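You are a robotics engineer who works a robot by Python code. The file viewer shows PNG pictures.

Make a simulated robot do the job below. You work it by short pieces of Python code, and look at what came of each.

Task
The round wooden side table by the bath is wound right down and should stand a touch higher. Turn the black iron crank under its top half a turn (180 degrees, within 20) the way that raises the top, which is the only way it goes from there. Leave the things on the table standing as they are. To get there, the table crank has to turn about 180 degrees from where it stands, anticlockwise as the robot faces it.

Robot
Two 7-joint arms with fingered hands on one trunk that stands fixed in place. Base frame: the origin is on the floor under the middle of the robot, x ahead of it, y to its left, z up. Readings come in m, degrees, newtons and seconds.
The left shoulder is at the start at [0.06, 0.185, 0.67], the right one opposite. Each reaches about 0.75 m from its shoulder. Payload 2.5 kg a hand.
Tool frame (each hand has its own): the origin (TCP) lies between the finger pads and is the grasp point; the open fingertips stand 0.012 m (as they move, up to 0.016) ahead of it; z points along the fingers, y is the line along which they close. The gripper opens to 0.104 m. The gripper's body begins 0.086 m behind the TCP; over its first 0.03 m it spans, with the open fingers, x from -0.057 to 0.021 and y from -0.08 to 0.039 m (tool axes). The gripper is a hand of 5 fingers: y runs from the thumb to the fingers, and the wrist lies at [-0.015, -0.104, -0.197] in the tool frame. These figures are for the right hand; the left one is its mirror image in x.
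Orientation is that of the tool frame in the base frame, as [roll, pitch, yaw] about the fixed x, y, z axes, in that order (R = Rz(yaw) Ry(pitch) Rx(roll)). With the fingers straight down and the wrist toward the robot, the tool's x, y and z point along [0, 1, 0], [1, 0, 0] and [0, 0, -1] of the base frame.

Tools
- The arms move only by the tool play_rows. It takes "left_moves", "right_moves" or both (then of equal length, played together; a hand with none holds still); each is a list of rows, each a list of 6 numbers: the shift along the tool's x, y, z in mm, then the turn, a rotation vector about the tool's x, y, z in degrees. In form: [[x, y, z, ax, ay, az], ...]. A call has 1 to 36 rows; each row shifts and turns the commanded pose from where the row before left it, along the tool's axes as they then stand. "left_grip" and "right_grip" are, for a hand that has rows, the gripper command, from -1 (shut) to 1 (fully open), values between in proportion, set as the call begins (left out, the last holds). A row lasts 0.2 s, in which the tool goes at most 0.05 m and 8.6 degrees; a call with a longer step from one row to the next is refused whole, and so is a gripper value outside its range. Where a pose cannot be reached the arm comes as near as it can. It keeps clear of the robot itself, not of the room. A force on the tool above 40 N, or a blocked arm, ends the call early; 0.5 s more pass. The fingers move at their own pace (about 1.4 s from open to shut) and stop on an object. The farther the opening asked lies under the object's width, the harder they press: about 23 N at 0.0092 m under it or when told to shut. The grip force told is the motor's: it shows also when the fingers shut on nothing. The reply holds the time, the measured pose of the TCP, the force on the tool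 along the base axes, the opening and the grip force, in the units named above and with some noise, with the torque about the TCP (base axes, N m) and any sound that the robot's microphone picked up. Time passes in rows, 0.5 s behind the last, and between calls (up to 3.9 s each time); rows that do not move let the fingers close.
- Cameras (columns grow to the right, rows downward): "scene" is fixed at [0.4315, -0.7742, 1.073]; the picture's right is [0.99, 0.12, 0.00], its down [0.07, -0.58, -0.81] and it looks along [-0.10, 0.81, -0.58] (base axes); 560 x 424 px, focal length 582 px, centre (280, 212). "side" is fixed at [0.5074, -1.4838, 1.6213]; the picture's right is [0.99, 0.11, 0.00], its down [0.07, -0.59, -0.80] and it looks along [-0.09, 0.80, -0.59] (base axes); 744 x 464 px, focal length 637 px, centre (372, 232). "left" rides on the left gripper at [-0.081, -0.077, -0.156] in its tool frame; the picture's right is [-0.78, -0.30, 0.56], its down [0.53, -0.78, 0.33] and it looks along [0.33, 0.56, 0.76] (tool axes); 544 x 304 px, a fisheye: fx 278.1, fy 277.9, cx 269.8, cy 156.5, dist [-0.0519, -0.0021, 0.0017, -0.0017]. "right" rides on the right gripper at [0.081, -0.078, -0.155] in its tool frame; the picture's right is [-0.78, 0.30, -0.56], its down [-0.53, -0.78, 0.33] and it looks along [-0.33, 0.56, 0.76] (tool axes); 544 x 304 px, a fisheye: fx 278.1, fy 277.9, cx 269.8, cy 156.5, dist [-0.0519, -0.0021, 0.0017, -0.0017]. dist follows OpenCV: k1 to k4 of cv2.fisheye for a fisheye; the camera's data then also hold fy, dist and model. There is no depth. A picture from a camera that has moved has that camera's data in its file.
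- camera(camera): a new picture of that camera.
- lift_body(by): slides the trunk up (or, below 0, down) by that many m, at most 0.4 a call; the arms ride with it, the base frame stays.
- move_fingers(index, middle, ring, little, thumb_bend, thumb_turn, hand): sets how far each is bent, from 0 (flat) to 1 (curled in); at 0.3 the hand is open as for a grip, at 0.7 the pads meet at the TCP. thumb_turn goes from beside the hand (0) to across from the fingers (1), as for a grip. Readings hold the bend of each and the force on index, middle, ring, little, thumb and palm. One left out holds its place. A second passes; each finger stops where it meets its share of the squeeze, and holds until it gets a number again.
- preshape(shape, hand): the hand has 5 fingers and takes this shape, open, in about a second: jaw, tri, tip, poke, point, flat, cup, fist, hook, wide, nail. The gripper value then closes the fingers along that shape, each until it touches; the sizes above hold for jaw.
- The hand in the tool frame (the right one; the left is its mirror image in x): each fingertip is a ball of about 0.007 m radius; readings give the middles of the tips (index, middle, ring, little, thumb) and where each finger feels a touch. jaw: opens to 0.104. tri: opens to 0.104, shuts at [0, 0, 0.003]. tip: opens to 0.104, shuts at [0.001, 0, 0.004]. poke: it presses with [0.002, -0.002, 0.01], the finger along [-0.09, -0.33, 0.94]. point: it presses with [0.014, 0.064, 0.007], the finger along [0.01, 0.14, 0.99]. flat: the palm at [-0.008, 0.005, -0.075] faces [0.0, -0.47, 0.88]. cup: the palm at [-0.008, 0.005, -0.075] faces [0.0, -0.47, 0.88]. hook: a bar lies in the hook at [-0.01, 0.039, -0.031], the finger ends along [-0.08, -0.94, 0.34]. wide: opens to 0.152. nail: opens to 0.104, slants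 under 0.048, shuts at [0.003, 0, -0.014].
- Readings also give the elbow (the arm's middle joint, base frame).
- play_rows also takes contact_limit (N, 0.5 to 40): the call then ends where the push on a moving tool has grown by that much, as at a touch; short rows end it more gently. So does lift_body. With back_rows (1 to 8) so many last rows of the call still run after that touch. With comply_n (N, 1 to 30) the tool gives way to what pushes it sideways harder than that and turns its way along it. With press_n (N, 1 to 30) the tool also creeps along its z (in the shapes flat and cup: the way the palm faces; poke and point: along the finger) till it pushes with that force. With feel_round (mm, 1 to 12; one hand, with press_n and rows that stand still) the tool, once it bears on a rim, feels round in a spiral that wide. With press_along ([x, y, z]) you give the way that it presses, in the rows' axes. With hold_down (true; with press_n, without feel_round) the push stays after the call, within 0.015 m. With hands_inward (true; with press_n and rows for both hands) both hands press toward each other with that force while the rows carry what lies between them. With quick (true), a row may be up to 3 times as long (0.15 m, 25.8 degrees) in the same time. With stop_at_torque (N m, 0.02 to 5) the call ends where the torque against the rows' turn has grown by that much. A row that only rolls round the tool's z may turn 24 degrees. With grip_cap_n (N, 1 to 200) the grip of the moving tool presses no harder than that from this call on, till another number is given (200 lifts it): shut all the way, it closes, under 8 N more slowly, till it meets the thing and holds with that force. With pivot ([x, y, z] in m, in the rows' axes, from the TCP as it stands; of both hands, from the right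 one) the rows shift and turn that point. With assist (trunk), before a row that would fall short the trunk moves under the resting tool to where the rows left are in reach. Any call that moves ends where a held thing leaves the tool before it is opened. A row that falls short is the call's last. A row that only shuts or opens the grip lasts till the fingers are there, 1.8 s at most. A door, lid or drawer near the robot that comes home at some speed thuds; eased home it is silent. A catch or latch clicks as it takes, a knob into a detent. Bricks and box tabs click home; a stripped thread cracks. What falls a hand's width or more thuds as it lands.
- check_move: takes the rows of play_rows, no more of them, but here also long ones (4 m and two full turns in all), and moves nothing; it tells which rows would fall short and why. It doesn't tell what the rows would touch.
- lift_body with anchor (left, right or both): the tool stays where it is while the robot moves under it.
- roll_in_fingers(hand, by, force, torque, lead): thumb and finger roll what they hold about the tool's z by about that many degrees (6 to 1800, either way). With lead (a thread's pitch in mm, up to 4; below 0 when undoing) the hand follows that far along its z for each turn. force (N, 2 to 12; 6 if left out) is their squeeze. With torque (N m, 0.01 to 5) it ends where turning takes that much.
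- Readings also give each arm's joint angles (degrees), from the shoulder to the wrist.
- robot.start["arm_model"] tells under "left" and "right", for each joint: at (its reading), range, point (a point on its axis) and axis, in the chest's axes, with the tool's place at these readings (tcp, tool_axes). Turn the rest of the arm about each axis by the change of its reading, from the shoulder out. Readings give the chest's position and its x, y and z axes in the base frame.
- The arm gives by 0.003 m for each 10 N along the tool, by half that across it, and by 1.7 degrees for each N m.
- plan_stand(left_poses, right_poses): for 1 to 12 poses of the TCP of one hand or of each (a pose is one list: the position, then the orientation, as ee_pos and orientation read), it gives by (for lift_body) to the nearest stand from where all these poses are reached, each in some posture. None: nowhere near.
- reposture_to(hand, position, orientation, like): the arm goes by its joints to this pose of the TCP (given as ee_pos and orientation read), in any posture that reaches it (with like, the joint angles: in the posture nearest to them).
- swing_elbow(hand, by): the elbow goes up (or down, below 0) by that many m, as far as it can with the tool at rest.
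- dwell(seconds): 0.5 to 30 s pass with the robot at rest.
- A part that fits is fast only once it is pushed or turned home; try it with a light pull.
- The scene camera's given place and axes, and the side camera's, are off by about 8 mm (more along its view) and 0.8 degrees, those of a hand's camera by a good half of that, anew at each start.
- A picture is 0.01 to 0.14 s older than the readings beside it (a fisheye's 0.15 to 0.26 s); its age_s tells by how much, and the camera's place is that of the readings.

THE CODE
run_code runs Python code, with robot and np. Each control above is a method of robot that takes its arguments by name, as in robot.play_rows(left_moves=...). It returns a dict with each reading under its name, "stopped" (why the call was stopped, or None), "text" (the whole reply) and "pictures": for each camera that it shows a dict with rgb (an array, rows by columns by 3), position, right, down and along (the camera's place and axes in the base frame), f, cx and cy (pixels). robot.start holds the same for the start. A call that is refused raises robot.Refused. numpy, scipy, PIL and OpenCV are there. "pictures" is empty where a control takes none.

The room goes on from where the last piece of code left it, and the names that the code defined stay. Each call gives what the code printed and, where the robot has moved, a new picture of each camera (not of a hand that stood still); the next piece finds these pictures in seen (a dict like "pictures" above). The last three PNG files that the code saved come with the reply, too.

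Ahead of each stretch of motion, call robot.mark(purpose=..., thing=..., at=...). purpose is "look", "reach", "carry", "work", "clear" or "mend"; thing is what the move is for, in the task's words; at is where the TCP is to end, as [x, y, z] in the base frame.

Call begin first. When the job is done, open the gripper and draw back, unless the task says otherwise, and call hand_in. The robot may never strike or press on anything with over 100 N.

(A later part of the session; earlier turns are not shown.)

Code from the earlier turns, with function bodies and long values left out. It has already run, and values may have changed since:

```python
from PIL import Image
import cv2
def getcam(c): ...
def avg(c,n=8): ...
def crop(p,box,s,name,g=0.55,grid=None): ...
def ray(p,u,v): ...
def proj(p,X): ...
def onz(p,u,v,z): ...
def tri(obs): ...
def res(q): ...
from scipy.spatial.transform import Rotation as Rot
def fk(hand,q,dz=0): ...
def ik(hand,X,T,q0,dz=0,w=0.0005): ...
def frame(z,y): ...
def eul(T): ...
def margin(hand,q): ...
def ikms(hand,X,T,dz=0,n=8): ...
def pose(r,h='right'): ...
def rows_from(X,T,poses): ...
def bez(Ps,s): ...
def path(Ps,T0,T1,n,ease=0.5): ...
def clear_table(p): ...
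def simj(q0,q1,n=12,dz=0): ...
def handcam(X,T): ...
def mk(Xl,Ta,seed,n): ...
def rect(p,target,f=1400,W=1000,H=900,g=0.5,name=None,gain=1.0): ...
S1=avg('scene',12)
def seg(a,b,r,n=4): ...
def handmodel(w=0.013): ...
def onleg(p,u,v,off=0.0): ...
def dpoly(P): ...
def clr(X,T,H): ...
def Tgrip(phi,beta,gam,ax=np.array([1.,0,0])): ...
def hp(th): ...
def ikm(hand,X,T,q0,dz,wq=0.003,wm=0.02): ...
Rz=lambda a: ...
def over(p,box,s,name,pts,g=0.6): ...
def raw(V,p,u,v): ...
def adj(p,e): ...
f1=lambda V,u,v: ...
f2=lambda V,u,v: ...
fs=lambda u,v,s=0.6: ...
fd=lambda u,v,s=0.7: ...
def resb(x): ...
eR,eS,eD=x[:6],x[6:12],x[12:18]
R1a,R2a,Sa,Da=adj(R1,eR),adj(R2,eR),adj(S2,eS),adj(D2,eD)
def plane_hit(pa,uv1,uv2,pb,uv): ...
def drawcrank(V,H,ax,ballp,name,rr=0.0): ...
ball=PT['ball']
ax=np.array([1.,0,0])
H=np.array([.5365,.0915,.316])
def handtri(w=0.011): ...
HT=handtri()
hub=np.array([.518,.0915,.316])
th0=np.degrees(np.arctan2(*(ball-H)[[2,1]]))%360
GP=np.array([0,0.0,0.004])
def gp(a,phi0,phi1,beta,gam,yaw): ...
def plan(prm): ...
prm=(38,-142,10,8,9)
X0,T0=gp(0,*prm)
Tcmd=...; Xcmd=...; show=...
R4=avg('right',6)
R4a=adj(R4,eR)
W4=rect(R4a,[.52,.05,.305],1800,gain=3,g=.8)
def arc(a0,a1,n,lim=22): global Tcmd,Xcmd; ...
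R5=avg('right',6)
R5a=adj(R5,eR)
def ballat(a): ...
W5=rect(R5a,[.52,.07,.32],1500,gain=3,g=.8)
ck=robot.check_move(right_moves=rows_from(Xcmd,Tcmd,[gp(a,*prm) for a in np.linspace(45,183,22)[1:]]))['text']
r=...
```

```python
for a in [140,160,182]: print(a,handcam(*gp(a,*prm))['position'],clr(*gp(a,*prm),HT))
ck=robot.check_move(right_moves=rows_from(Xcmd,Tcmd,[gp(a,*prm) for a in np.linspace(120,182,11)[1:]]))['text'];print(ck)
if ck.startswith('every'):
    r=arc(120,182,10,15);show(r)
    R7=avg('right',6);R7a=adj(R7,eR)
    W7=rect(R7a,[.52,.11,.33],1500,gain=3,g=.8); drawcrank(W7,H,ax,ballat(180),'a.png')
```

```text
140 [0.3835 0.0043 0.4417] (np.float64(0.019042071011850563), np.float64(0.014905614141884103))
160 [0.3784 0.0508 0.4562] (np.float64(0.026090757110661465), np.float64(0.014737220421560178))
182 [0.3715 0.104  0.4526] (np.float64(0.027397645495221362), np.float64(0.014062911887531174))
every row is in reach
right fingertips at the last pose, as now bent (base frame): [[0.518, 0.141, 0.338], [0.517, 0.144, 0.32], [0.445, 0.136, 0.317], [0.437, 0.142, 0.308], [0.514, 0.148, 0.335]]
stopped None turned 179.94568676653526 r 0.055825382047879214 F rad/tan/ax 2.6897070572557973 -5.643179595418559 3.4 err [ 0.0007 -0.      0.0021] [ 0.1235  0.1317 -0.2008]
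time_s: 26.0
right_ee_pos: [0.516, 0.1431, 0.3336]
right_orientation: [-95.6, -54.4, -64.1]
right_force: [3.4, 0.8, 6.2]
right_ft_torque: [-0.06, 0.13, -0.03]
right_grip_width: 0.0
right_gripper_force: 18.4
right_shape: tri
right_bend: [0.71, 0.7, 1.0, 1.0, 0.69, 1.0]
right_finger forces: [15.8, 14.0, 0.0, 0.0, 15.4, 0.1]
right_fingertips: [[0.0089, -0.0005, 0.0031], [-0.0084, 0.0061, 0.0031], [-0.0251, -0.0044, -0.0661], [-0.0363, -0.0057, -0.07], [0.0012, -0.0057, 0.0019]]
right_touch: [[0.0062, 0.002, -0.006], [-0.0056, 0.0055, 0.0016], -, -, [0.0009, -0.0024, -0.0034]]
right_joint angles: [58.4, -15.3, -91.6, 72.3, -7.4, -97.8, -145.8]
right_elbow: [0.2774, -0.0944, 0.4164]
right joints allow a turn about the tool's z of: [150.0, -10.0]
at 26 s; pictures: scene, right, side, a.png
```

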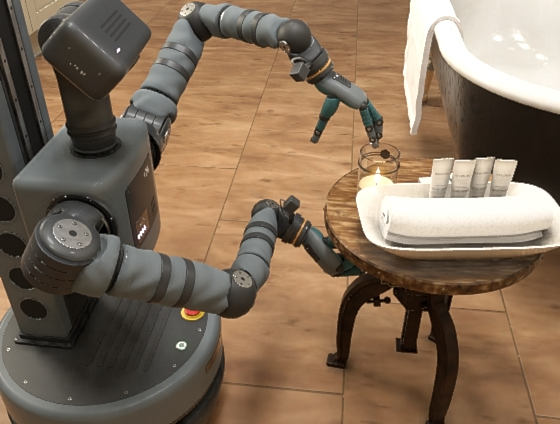

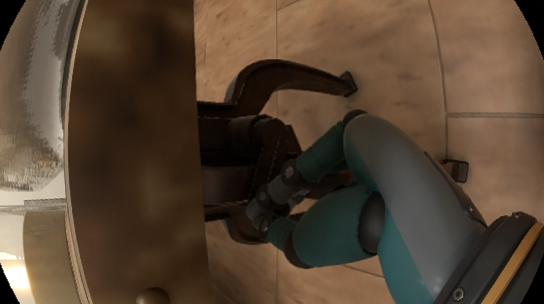

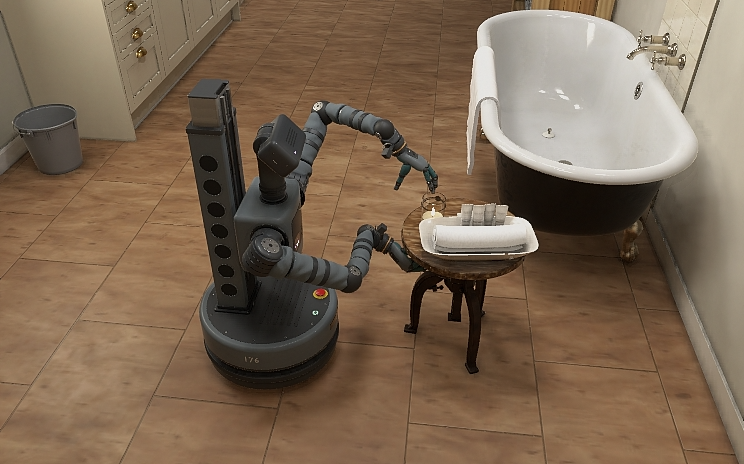

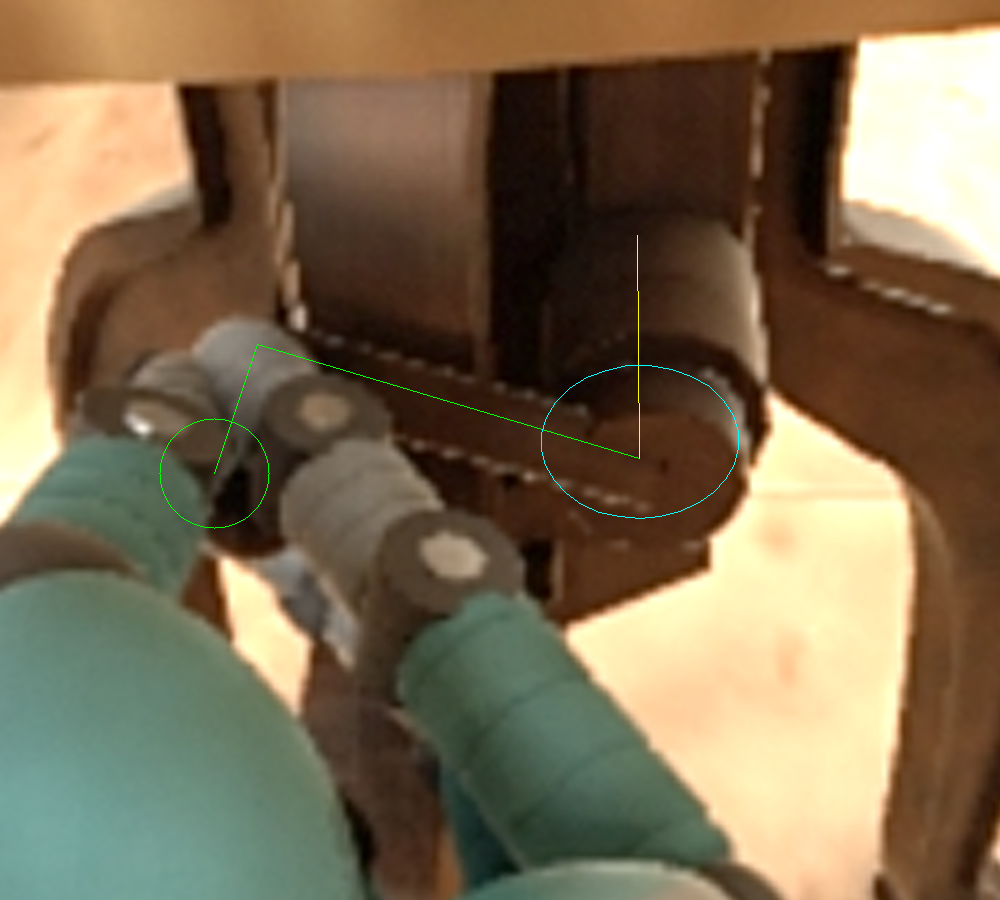

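```python
Xe,Te=Xcmd,Tcmd
HO1=handtri(0.022);HO2=handtri(0.059)
print('open here',clr(Xe,Te,HO1))
Xb=Xe+[-0.045,-0.008,0.003]
Tb=Rz(12)@Tgrip(-132,10,8)
Xf=np.array([0.385,0.02,0.335]);Tf=Rz(22)@Tgrip(-75,10,6)
p1=path([Xe,Xe+[-0.025,0,0.002],Xb],Te,Tb,4,0.2)
p2=path([Xb,Xb+[-0.05,-0.025,0],Xf],Tb,Tf,10,0.3)
for X,T in p1: print(X,np.round(clr(X,T,HO1),3))
for X,T in p2: print(X,np.round(clr(X,T,HO2),3))
rows1=rows_from(Xe,Te,p1);rows2=rows_from(Xb,Tb,p2)
print(np.linalg.norm(np.array(rows1+rows2)[:,3:],axis=1).round(1))
print(robot.check_move(right_moves=rows1+rows2)['text'])
c=handcam(Xf,Tf);print(c['position'],proj(c,ballat(180)),proj(c,H))
```

```text
open here (np.float64(0.027397645495221362), np.float64(0.01263079336947381))
[0.504  0.1427 0.3324] [0.038 0.017]
[0.4915 0.1411 0.3333] [0.049 0.023]
[0.4798 0.1384 0.334 ] [0.051 0.031]
[0.4703 0.1351 0.3345] [0.049 0.037]
[0.4625 0.1308 0.3345] [0.034 0.016]
[0.4536 0.1246 0.3345] [0.033 0.022]
[0.4439 0.1165 0.3346] [0.033 0.029]
[0.4339 0.1061 0.3346] [0.03  0.038]
[0.424  0.0938 0.3346] [0.028 0.05 ]
[0.4144 0.0798 0.3347] [0.029 0.063]
[0.4055 0.0646 0.3348] [0.033 0.076]
[0.3975 0.0489 0.3349] [0.041 0.09 ]
[0.3906 0.0337 0.3349] [0.051 0.103]
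[0.385 0.02  0.335] [0.061 0.114]
[2.9 3.3 3.3 2.9 4.5 5.4 6.  6.4 6.6 6.6 6.4 6.  5.4 4.5]
every row is in reach
right fingertips at the last pose, as now bent (base frame): [[0.391, 0.014, 0.333], [0.382, 0.03, 0.331], [0.314, 0.007, 0.334], [0.304, 0.014, 0.338], [0.386, 0.018, 0.34]]
[ 0.2946 -0.1461  0.3683] [227.5644 220.0691] [189.1062 194.3434]
at 26 s; pictures: scene, side
```

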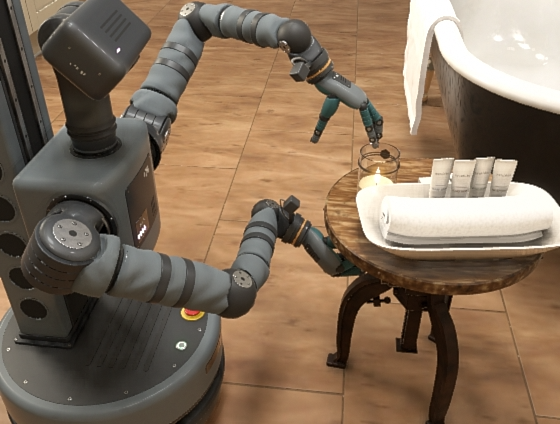

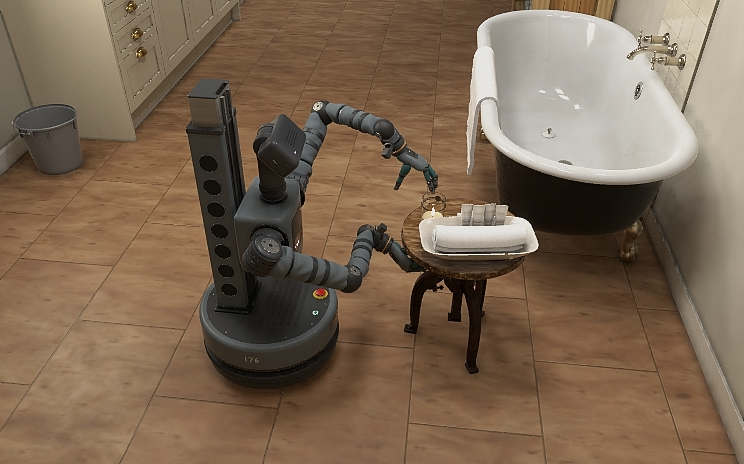

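```python
robot.mark(purpose='clear',thing='table crank',at=Xf.tolist())
r=robot.play_rows(right_moves=[[0]*6],right_grip=-0.4)
print(r['stopped'],r['right_grip_width'],r['right_finger forces'],r['right_force'])
if r['right_grip_width']>0.022 and max(r['right_finger forces'])<1:
    r=robot.play_rows(right_moves=rows1)
    print(r['stopped'],r['right_force'],r['right_finger forces'])
    if r['stopped'] is None:
        r=robot.play_rows(right_moves=rows2,right_grip=1)
        Xcmd,Tcmd=Xf,Tf
        show(r)
R8=avg('right',10);R8a=adj(R8,eR)
W8=rect(R8a,[.53,.11,.33],2200,gain=3,g=.8); drawcrank(W8,H,ax,ballat(180),'a.png')
```

```text
None 0.0333 [7.5, 0.0, 0.0, 0.0, 0.1, 0.0] [-7.1, 0.6, 2.1]
at 28 s; pictures: scene, right, side, a.png
```

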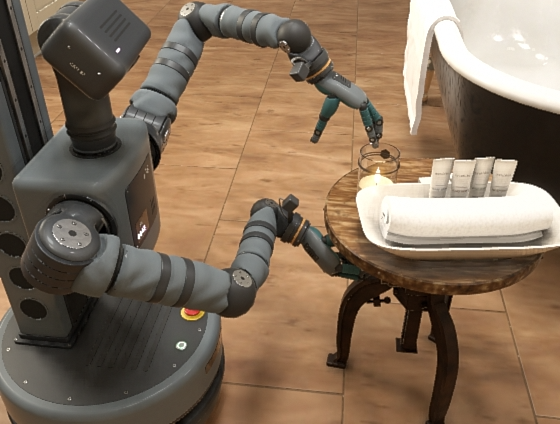

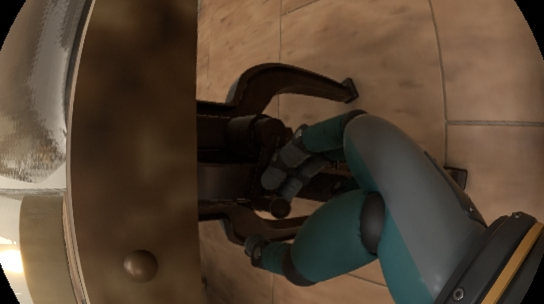

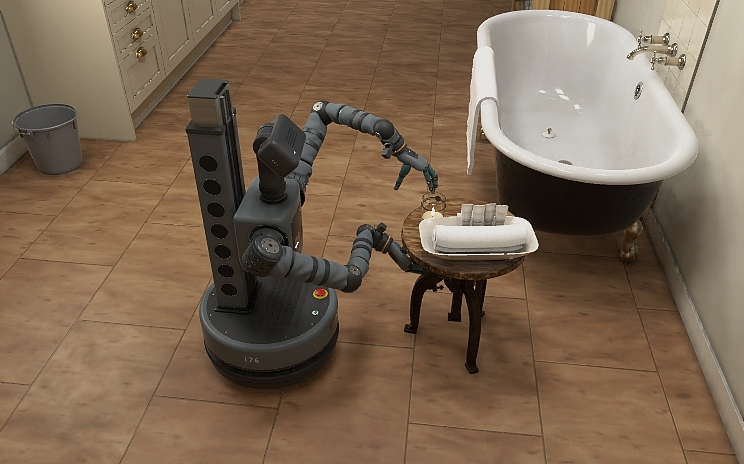

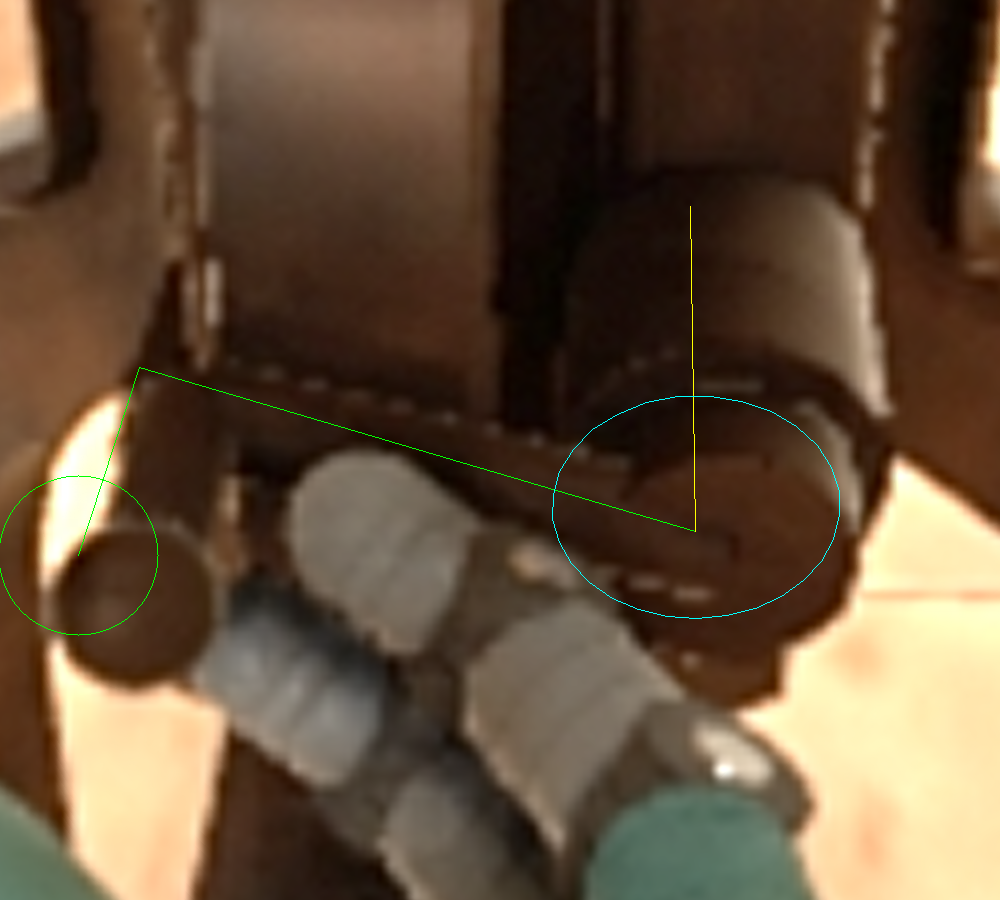

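```python
robot.mark(purpose='clear',thing='table crank',at=Xf.tolist())
r=robot.play_rows(right_moves=rows1)
print(r['stopped'],r['right_force'],r['right_finger forces'])
if r['stopped'] is None and max(r['right_finger forces'])<1:
    r=robot.play_rows(right_moves=rows2,right_grip=1)
    Xcmd,Tcmd=Xf,Tf
    show(r)
R8=avg('right',10);R8a=adj(R8,eR)
W8=rect(R8a,[.53,.11,.33],2600,gain=3,g=.8); drawcrank(W8,H,ax,ballat(180),'a.png')
```

```text
None [0.2, 1.0, -0.2] [0.0, 0.1, 0.0, 0.0, 0.0, 0.0]
time_s: 31.7
right_ee_pos: [0.3845, 0.0201, 0.335]
right_orientation: [-81.3, 13.8, -57.6]
right_force: [0.2, 0.3, -0.6]
right_ft_torque: [0.01, -0.02, -0.03]
right_grip_width: 0.0985
right_gripper_force: 0.1
right_shape: tri
right_bend: [0.3, 0.3, 0.95, 0.96, 0.34, 0.97]
right_finger forces: [0.0, 0.0, 0.0, 0.0, 0.1, 0.1]
right_fingertips: [[0.0088, 0.0582, 0.0033], [-0.0087, 0.0584, 0.0039], [-0.0251, -0.0071, -0.0545], [-0.0355, -0.0076, -0.0625], [-0.0003, -0.0586, 0.0019]]
right_joint angles: [34.0, 41.0, -77.9, 139.2, -7.1, -61.2, -107.5]
right_elbow: [0.1848, -0.3472, 0.3751]
right joints allow a turn about the tool's z of: [150.0, -100.0]
at 32 s; pictures: scene, right, side, a.png
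```

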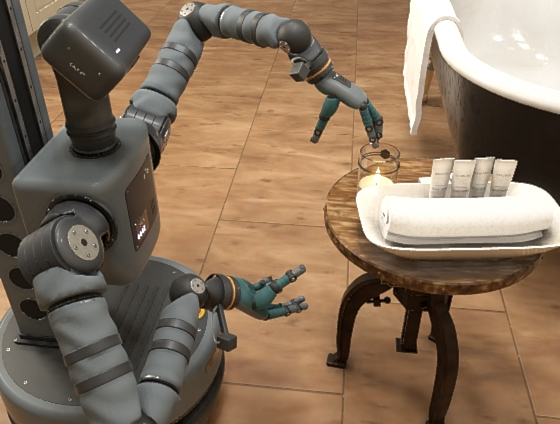

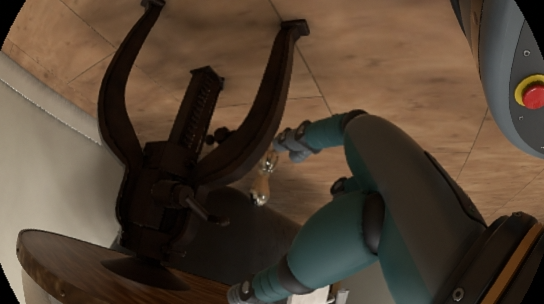

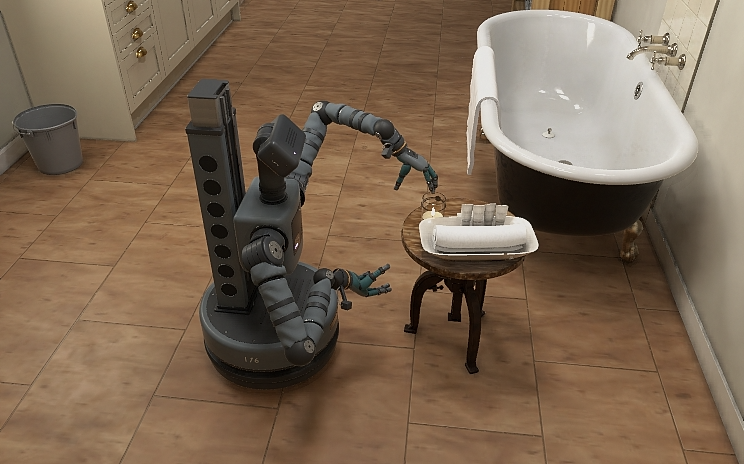

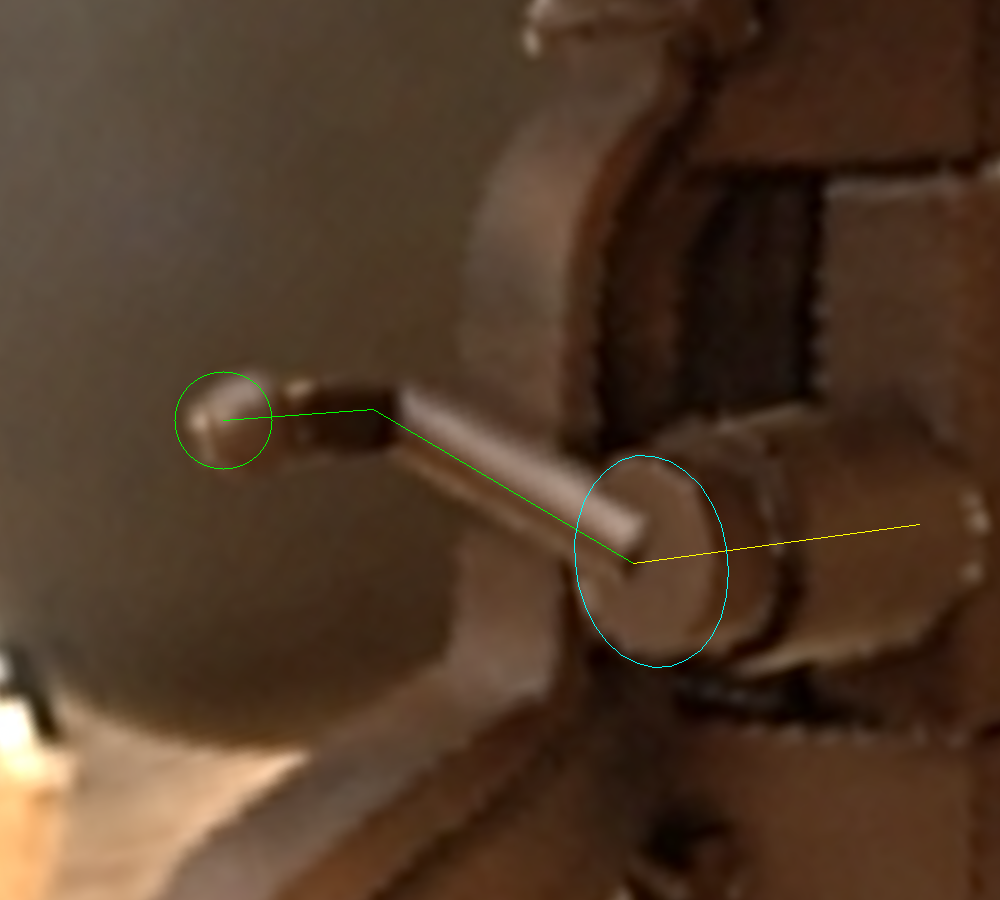

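```python
aa=np.arange(150,210,.5);print('crank angle',aa[np.argmin([np.linalg.norm(proj(W8,ballat(a))-[236,422]) for a in aa])])
S9=avg('scene',10)
def shift(box):
    x0,y0,x1,y1=box;g=lambda p:cv2.resize(p['rgb'].mean(2).astype(np.float32),None,fx=4,fy=4,interpolation=cv2.INTER_CUBIC)
    A=g(S1)[y0*4:y1*4,x0*4:x1*4];B=g(S9)[(y0-8)*4:(y1+8)*4,(x0-8)*4:(x1+8)*4]
    m=cv2.matchTemplate(B,A,cv2.TM_CCOEFF_NORMED);j=np.unravel_index(m.argmax(),m.shape);return (j[1]/4-8,j[0]/4-8,round(float(m.max()),2))
for n,b in [('tubes',(432,158,518,198)),('candle',(358,155,400,190)),('towel',(380,200,545,255)),('rim',(470,280,525,300)),('foot',(325,345,352,368)),('column',(394,335,418,355))]: print(n,shift(b))
print('px per cm of rise',proj(Sa,[.66,.1,.56])-proj(Sa,[.66,.1,.55]))
a=crop(S1,(310,130,560,424),2,'a.png',0.8);b=crop(S9,(310,130,560,424),2,'a.png',0.8);Image.fromarray(np.hstack([a,b])).save('a.png')
```

```text
crank angle 180.0
tubes (np.float64(0.75), np.float64(-2.5), 0.97)
candle (np.float64(0.25), np.float64(-2.0), 0.98)
towel (np.float64(0.25), np.float64(-2.25), 0.99)
rim (np.float64(0.0), np.float64(-2.0), 0.99)
foot (np.float64(0.0), np.float64(0.0), 1.0)
column (np.float64(0.25), np.float64(-1.25), 0.98)
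px per cm of rise [ 1.1427 -5.0084]
at 32 s; pictures: a.png
```

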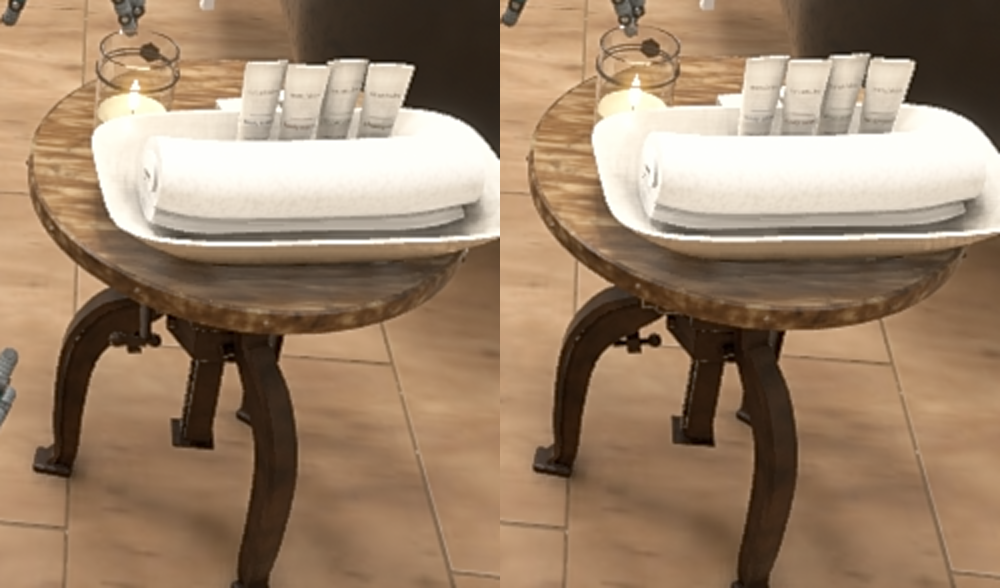

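Request:
hand_in()

```text
Handed in.
```

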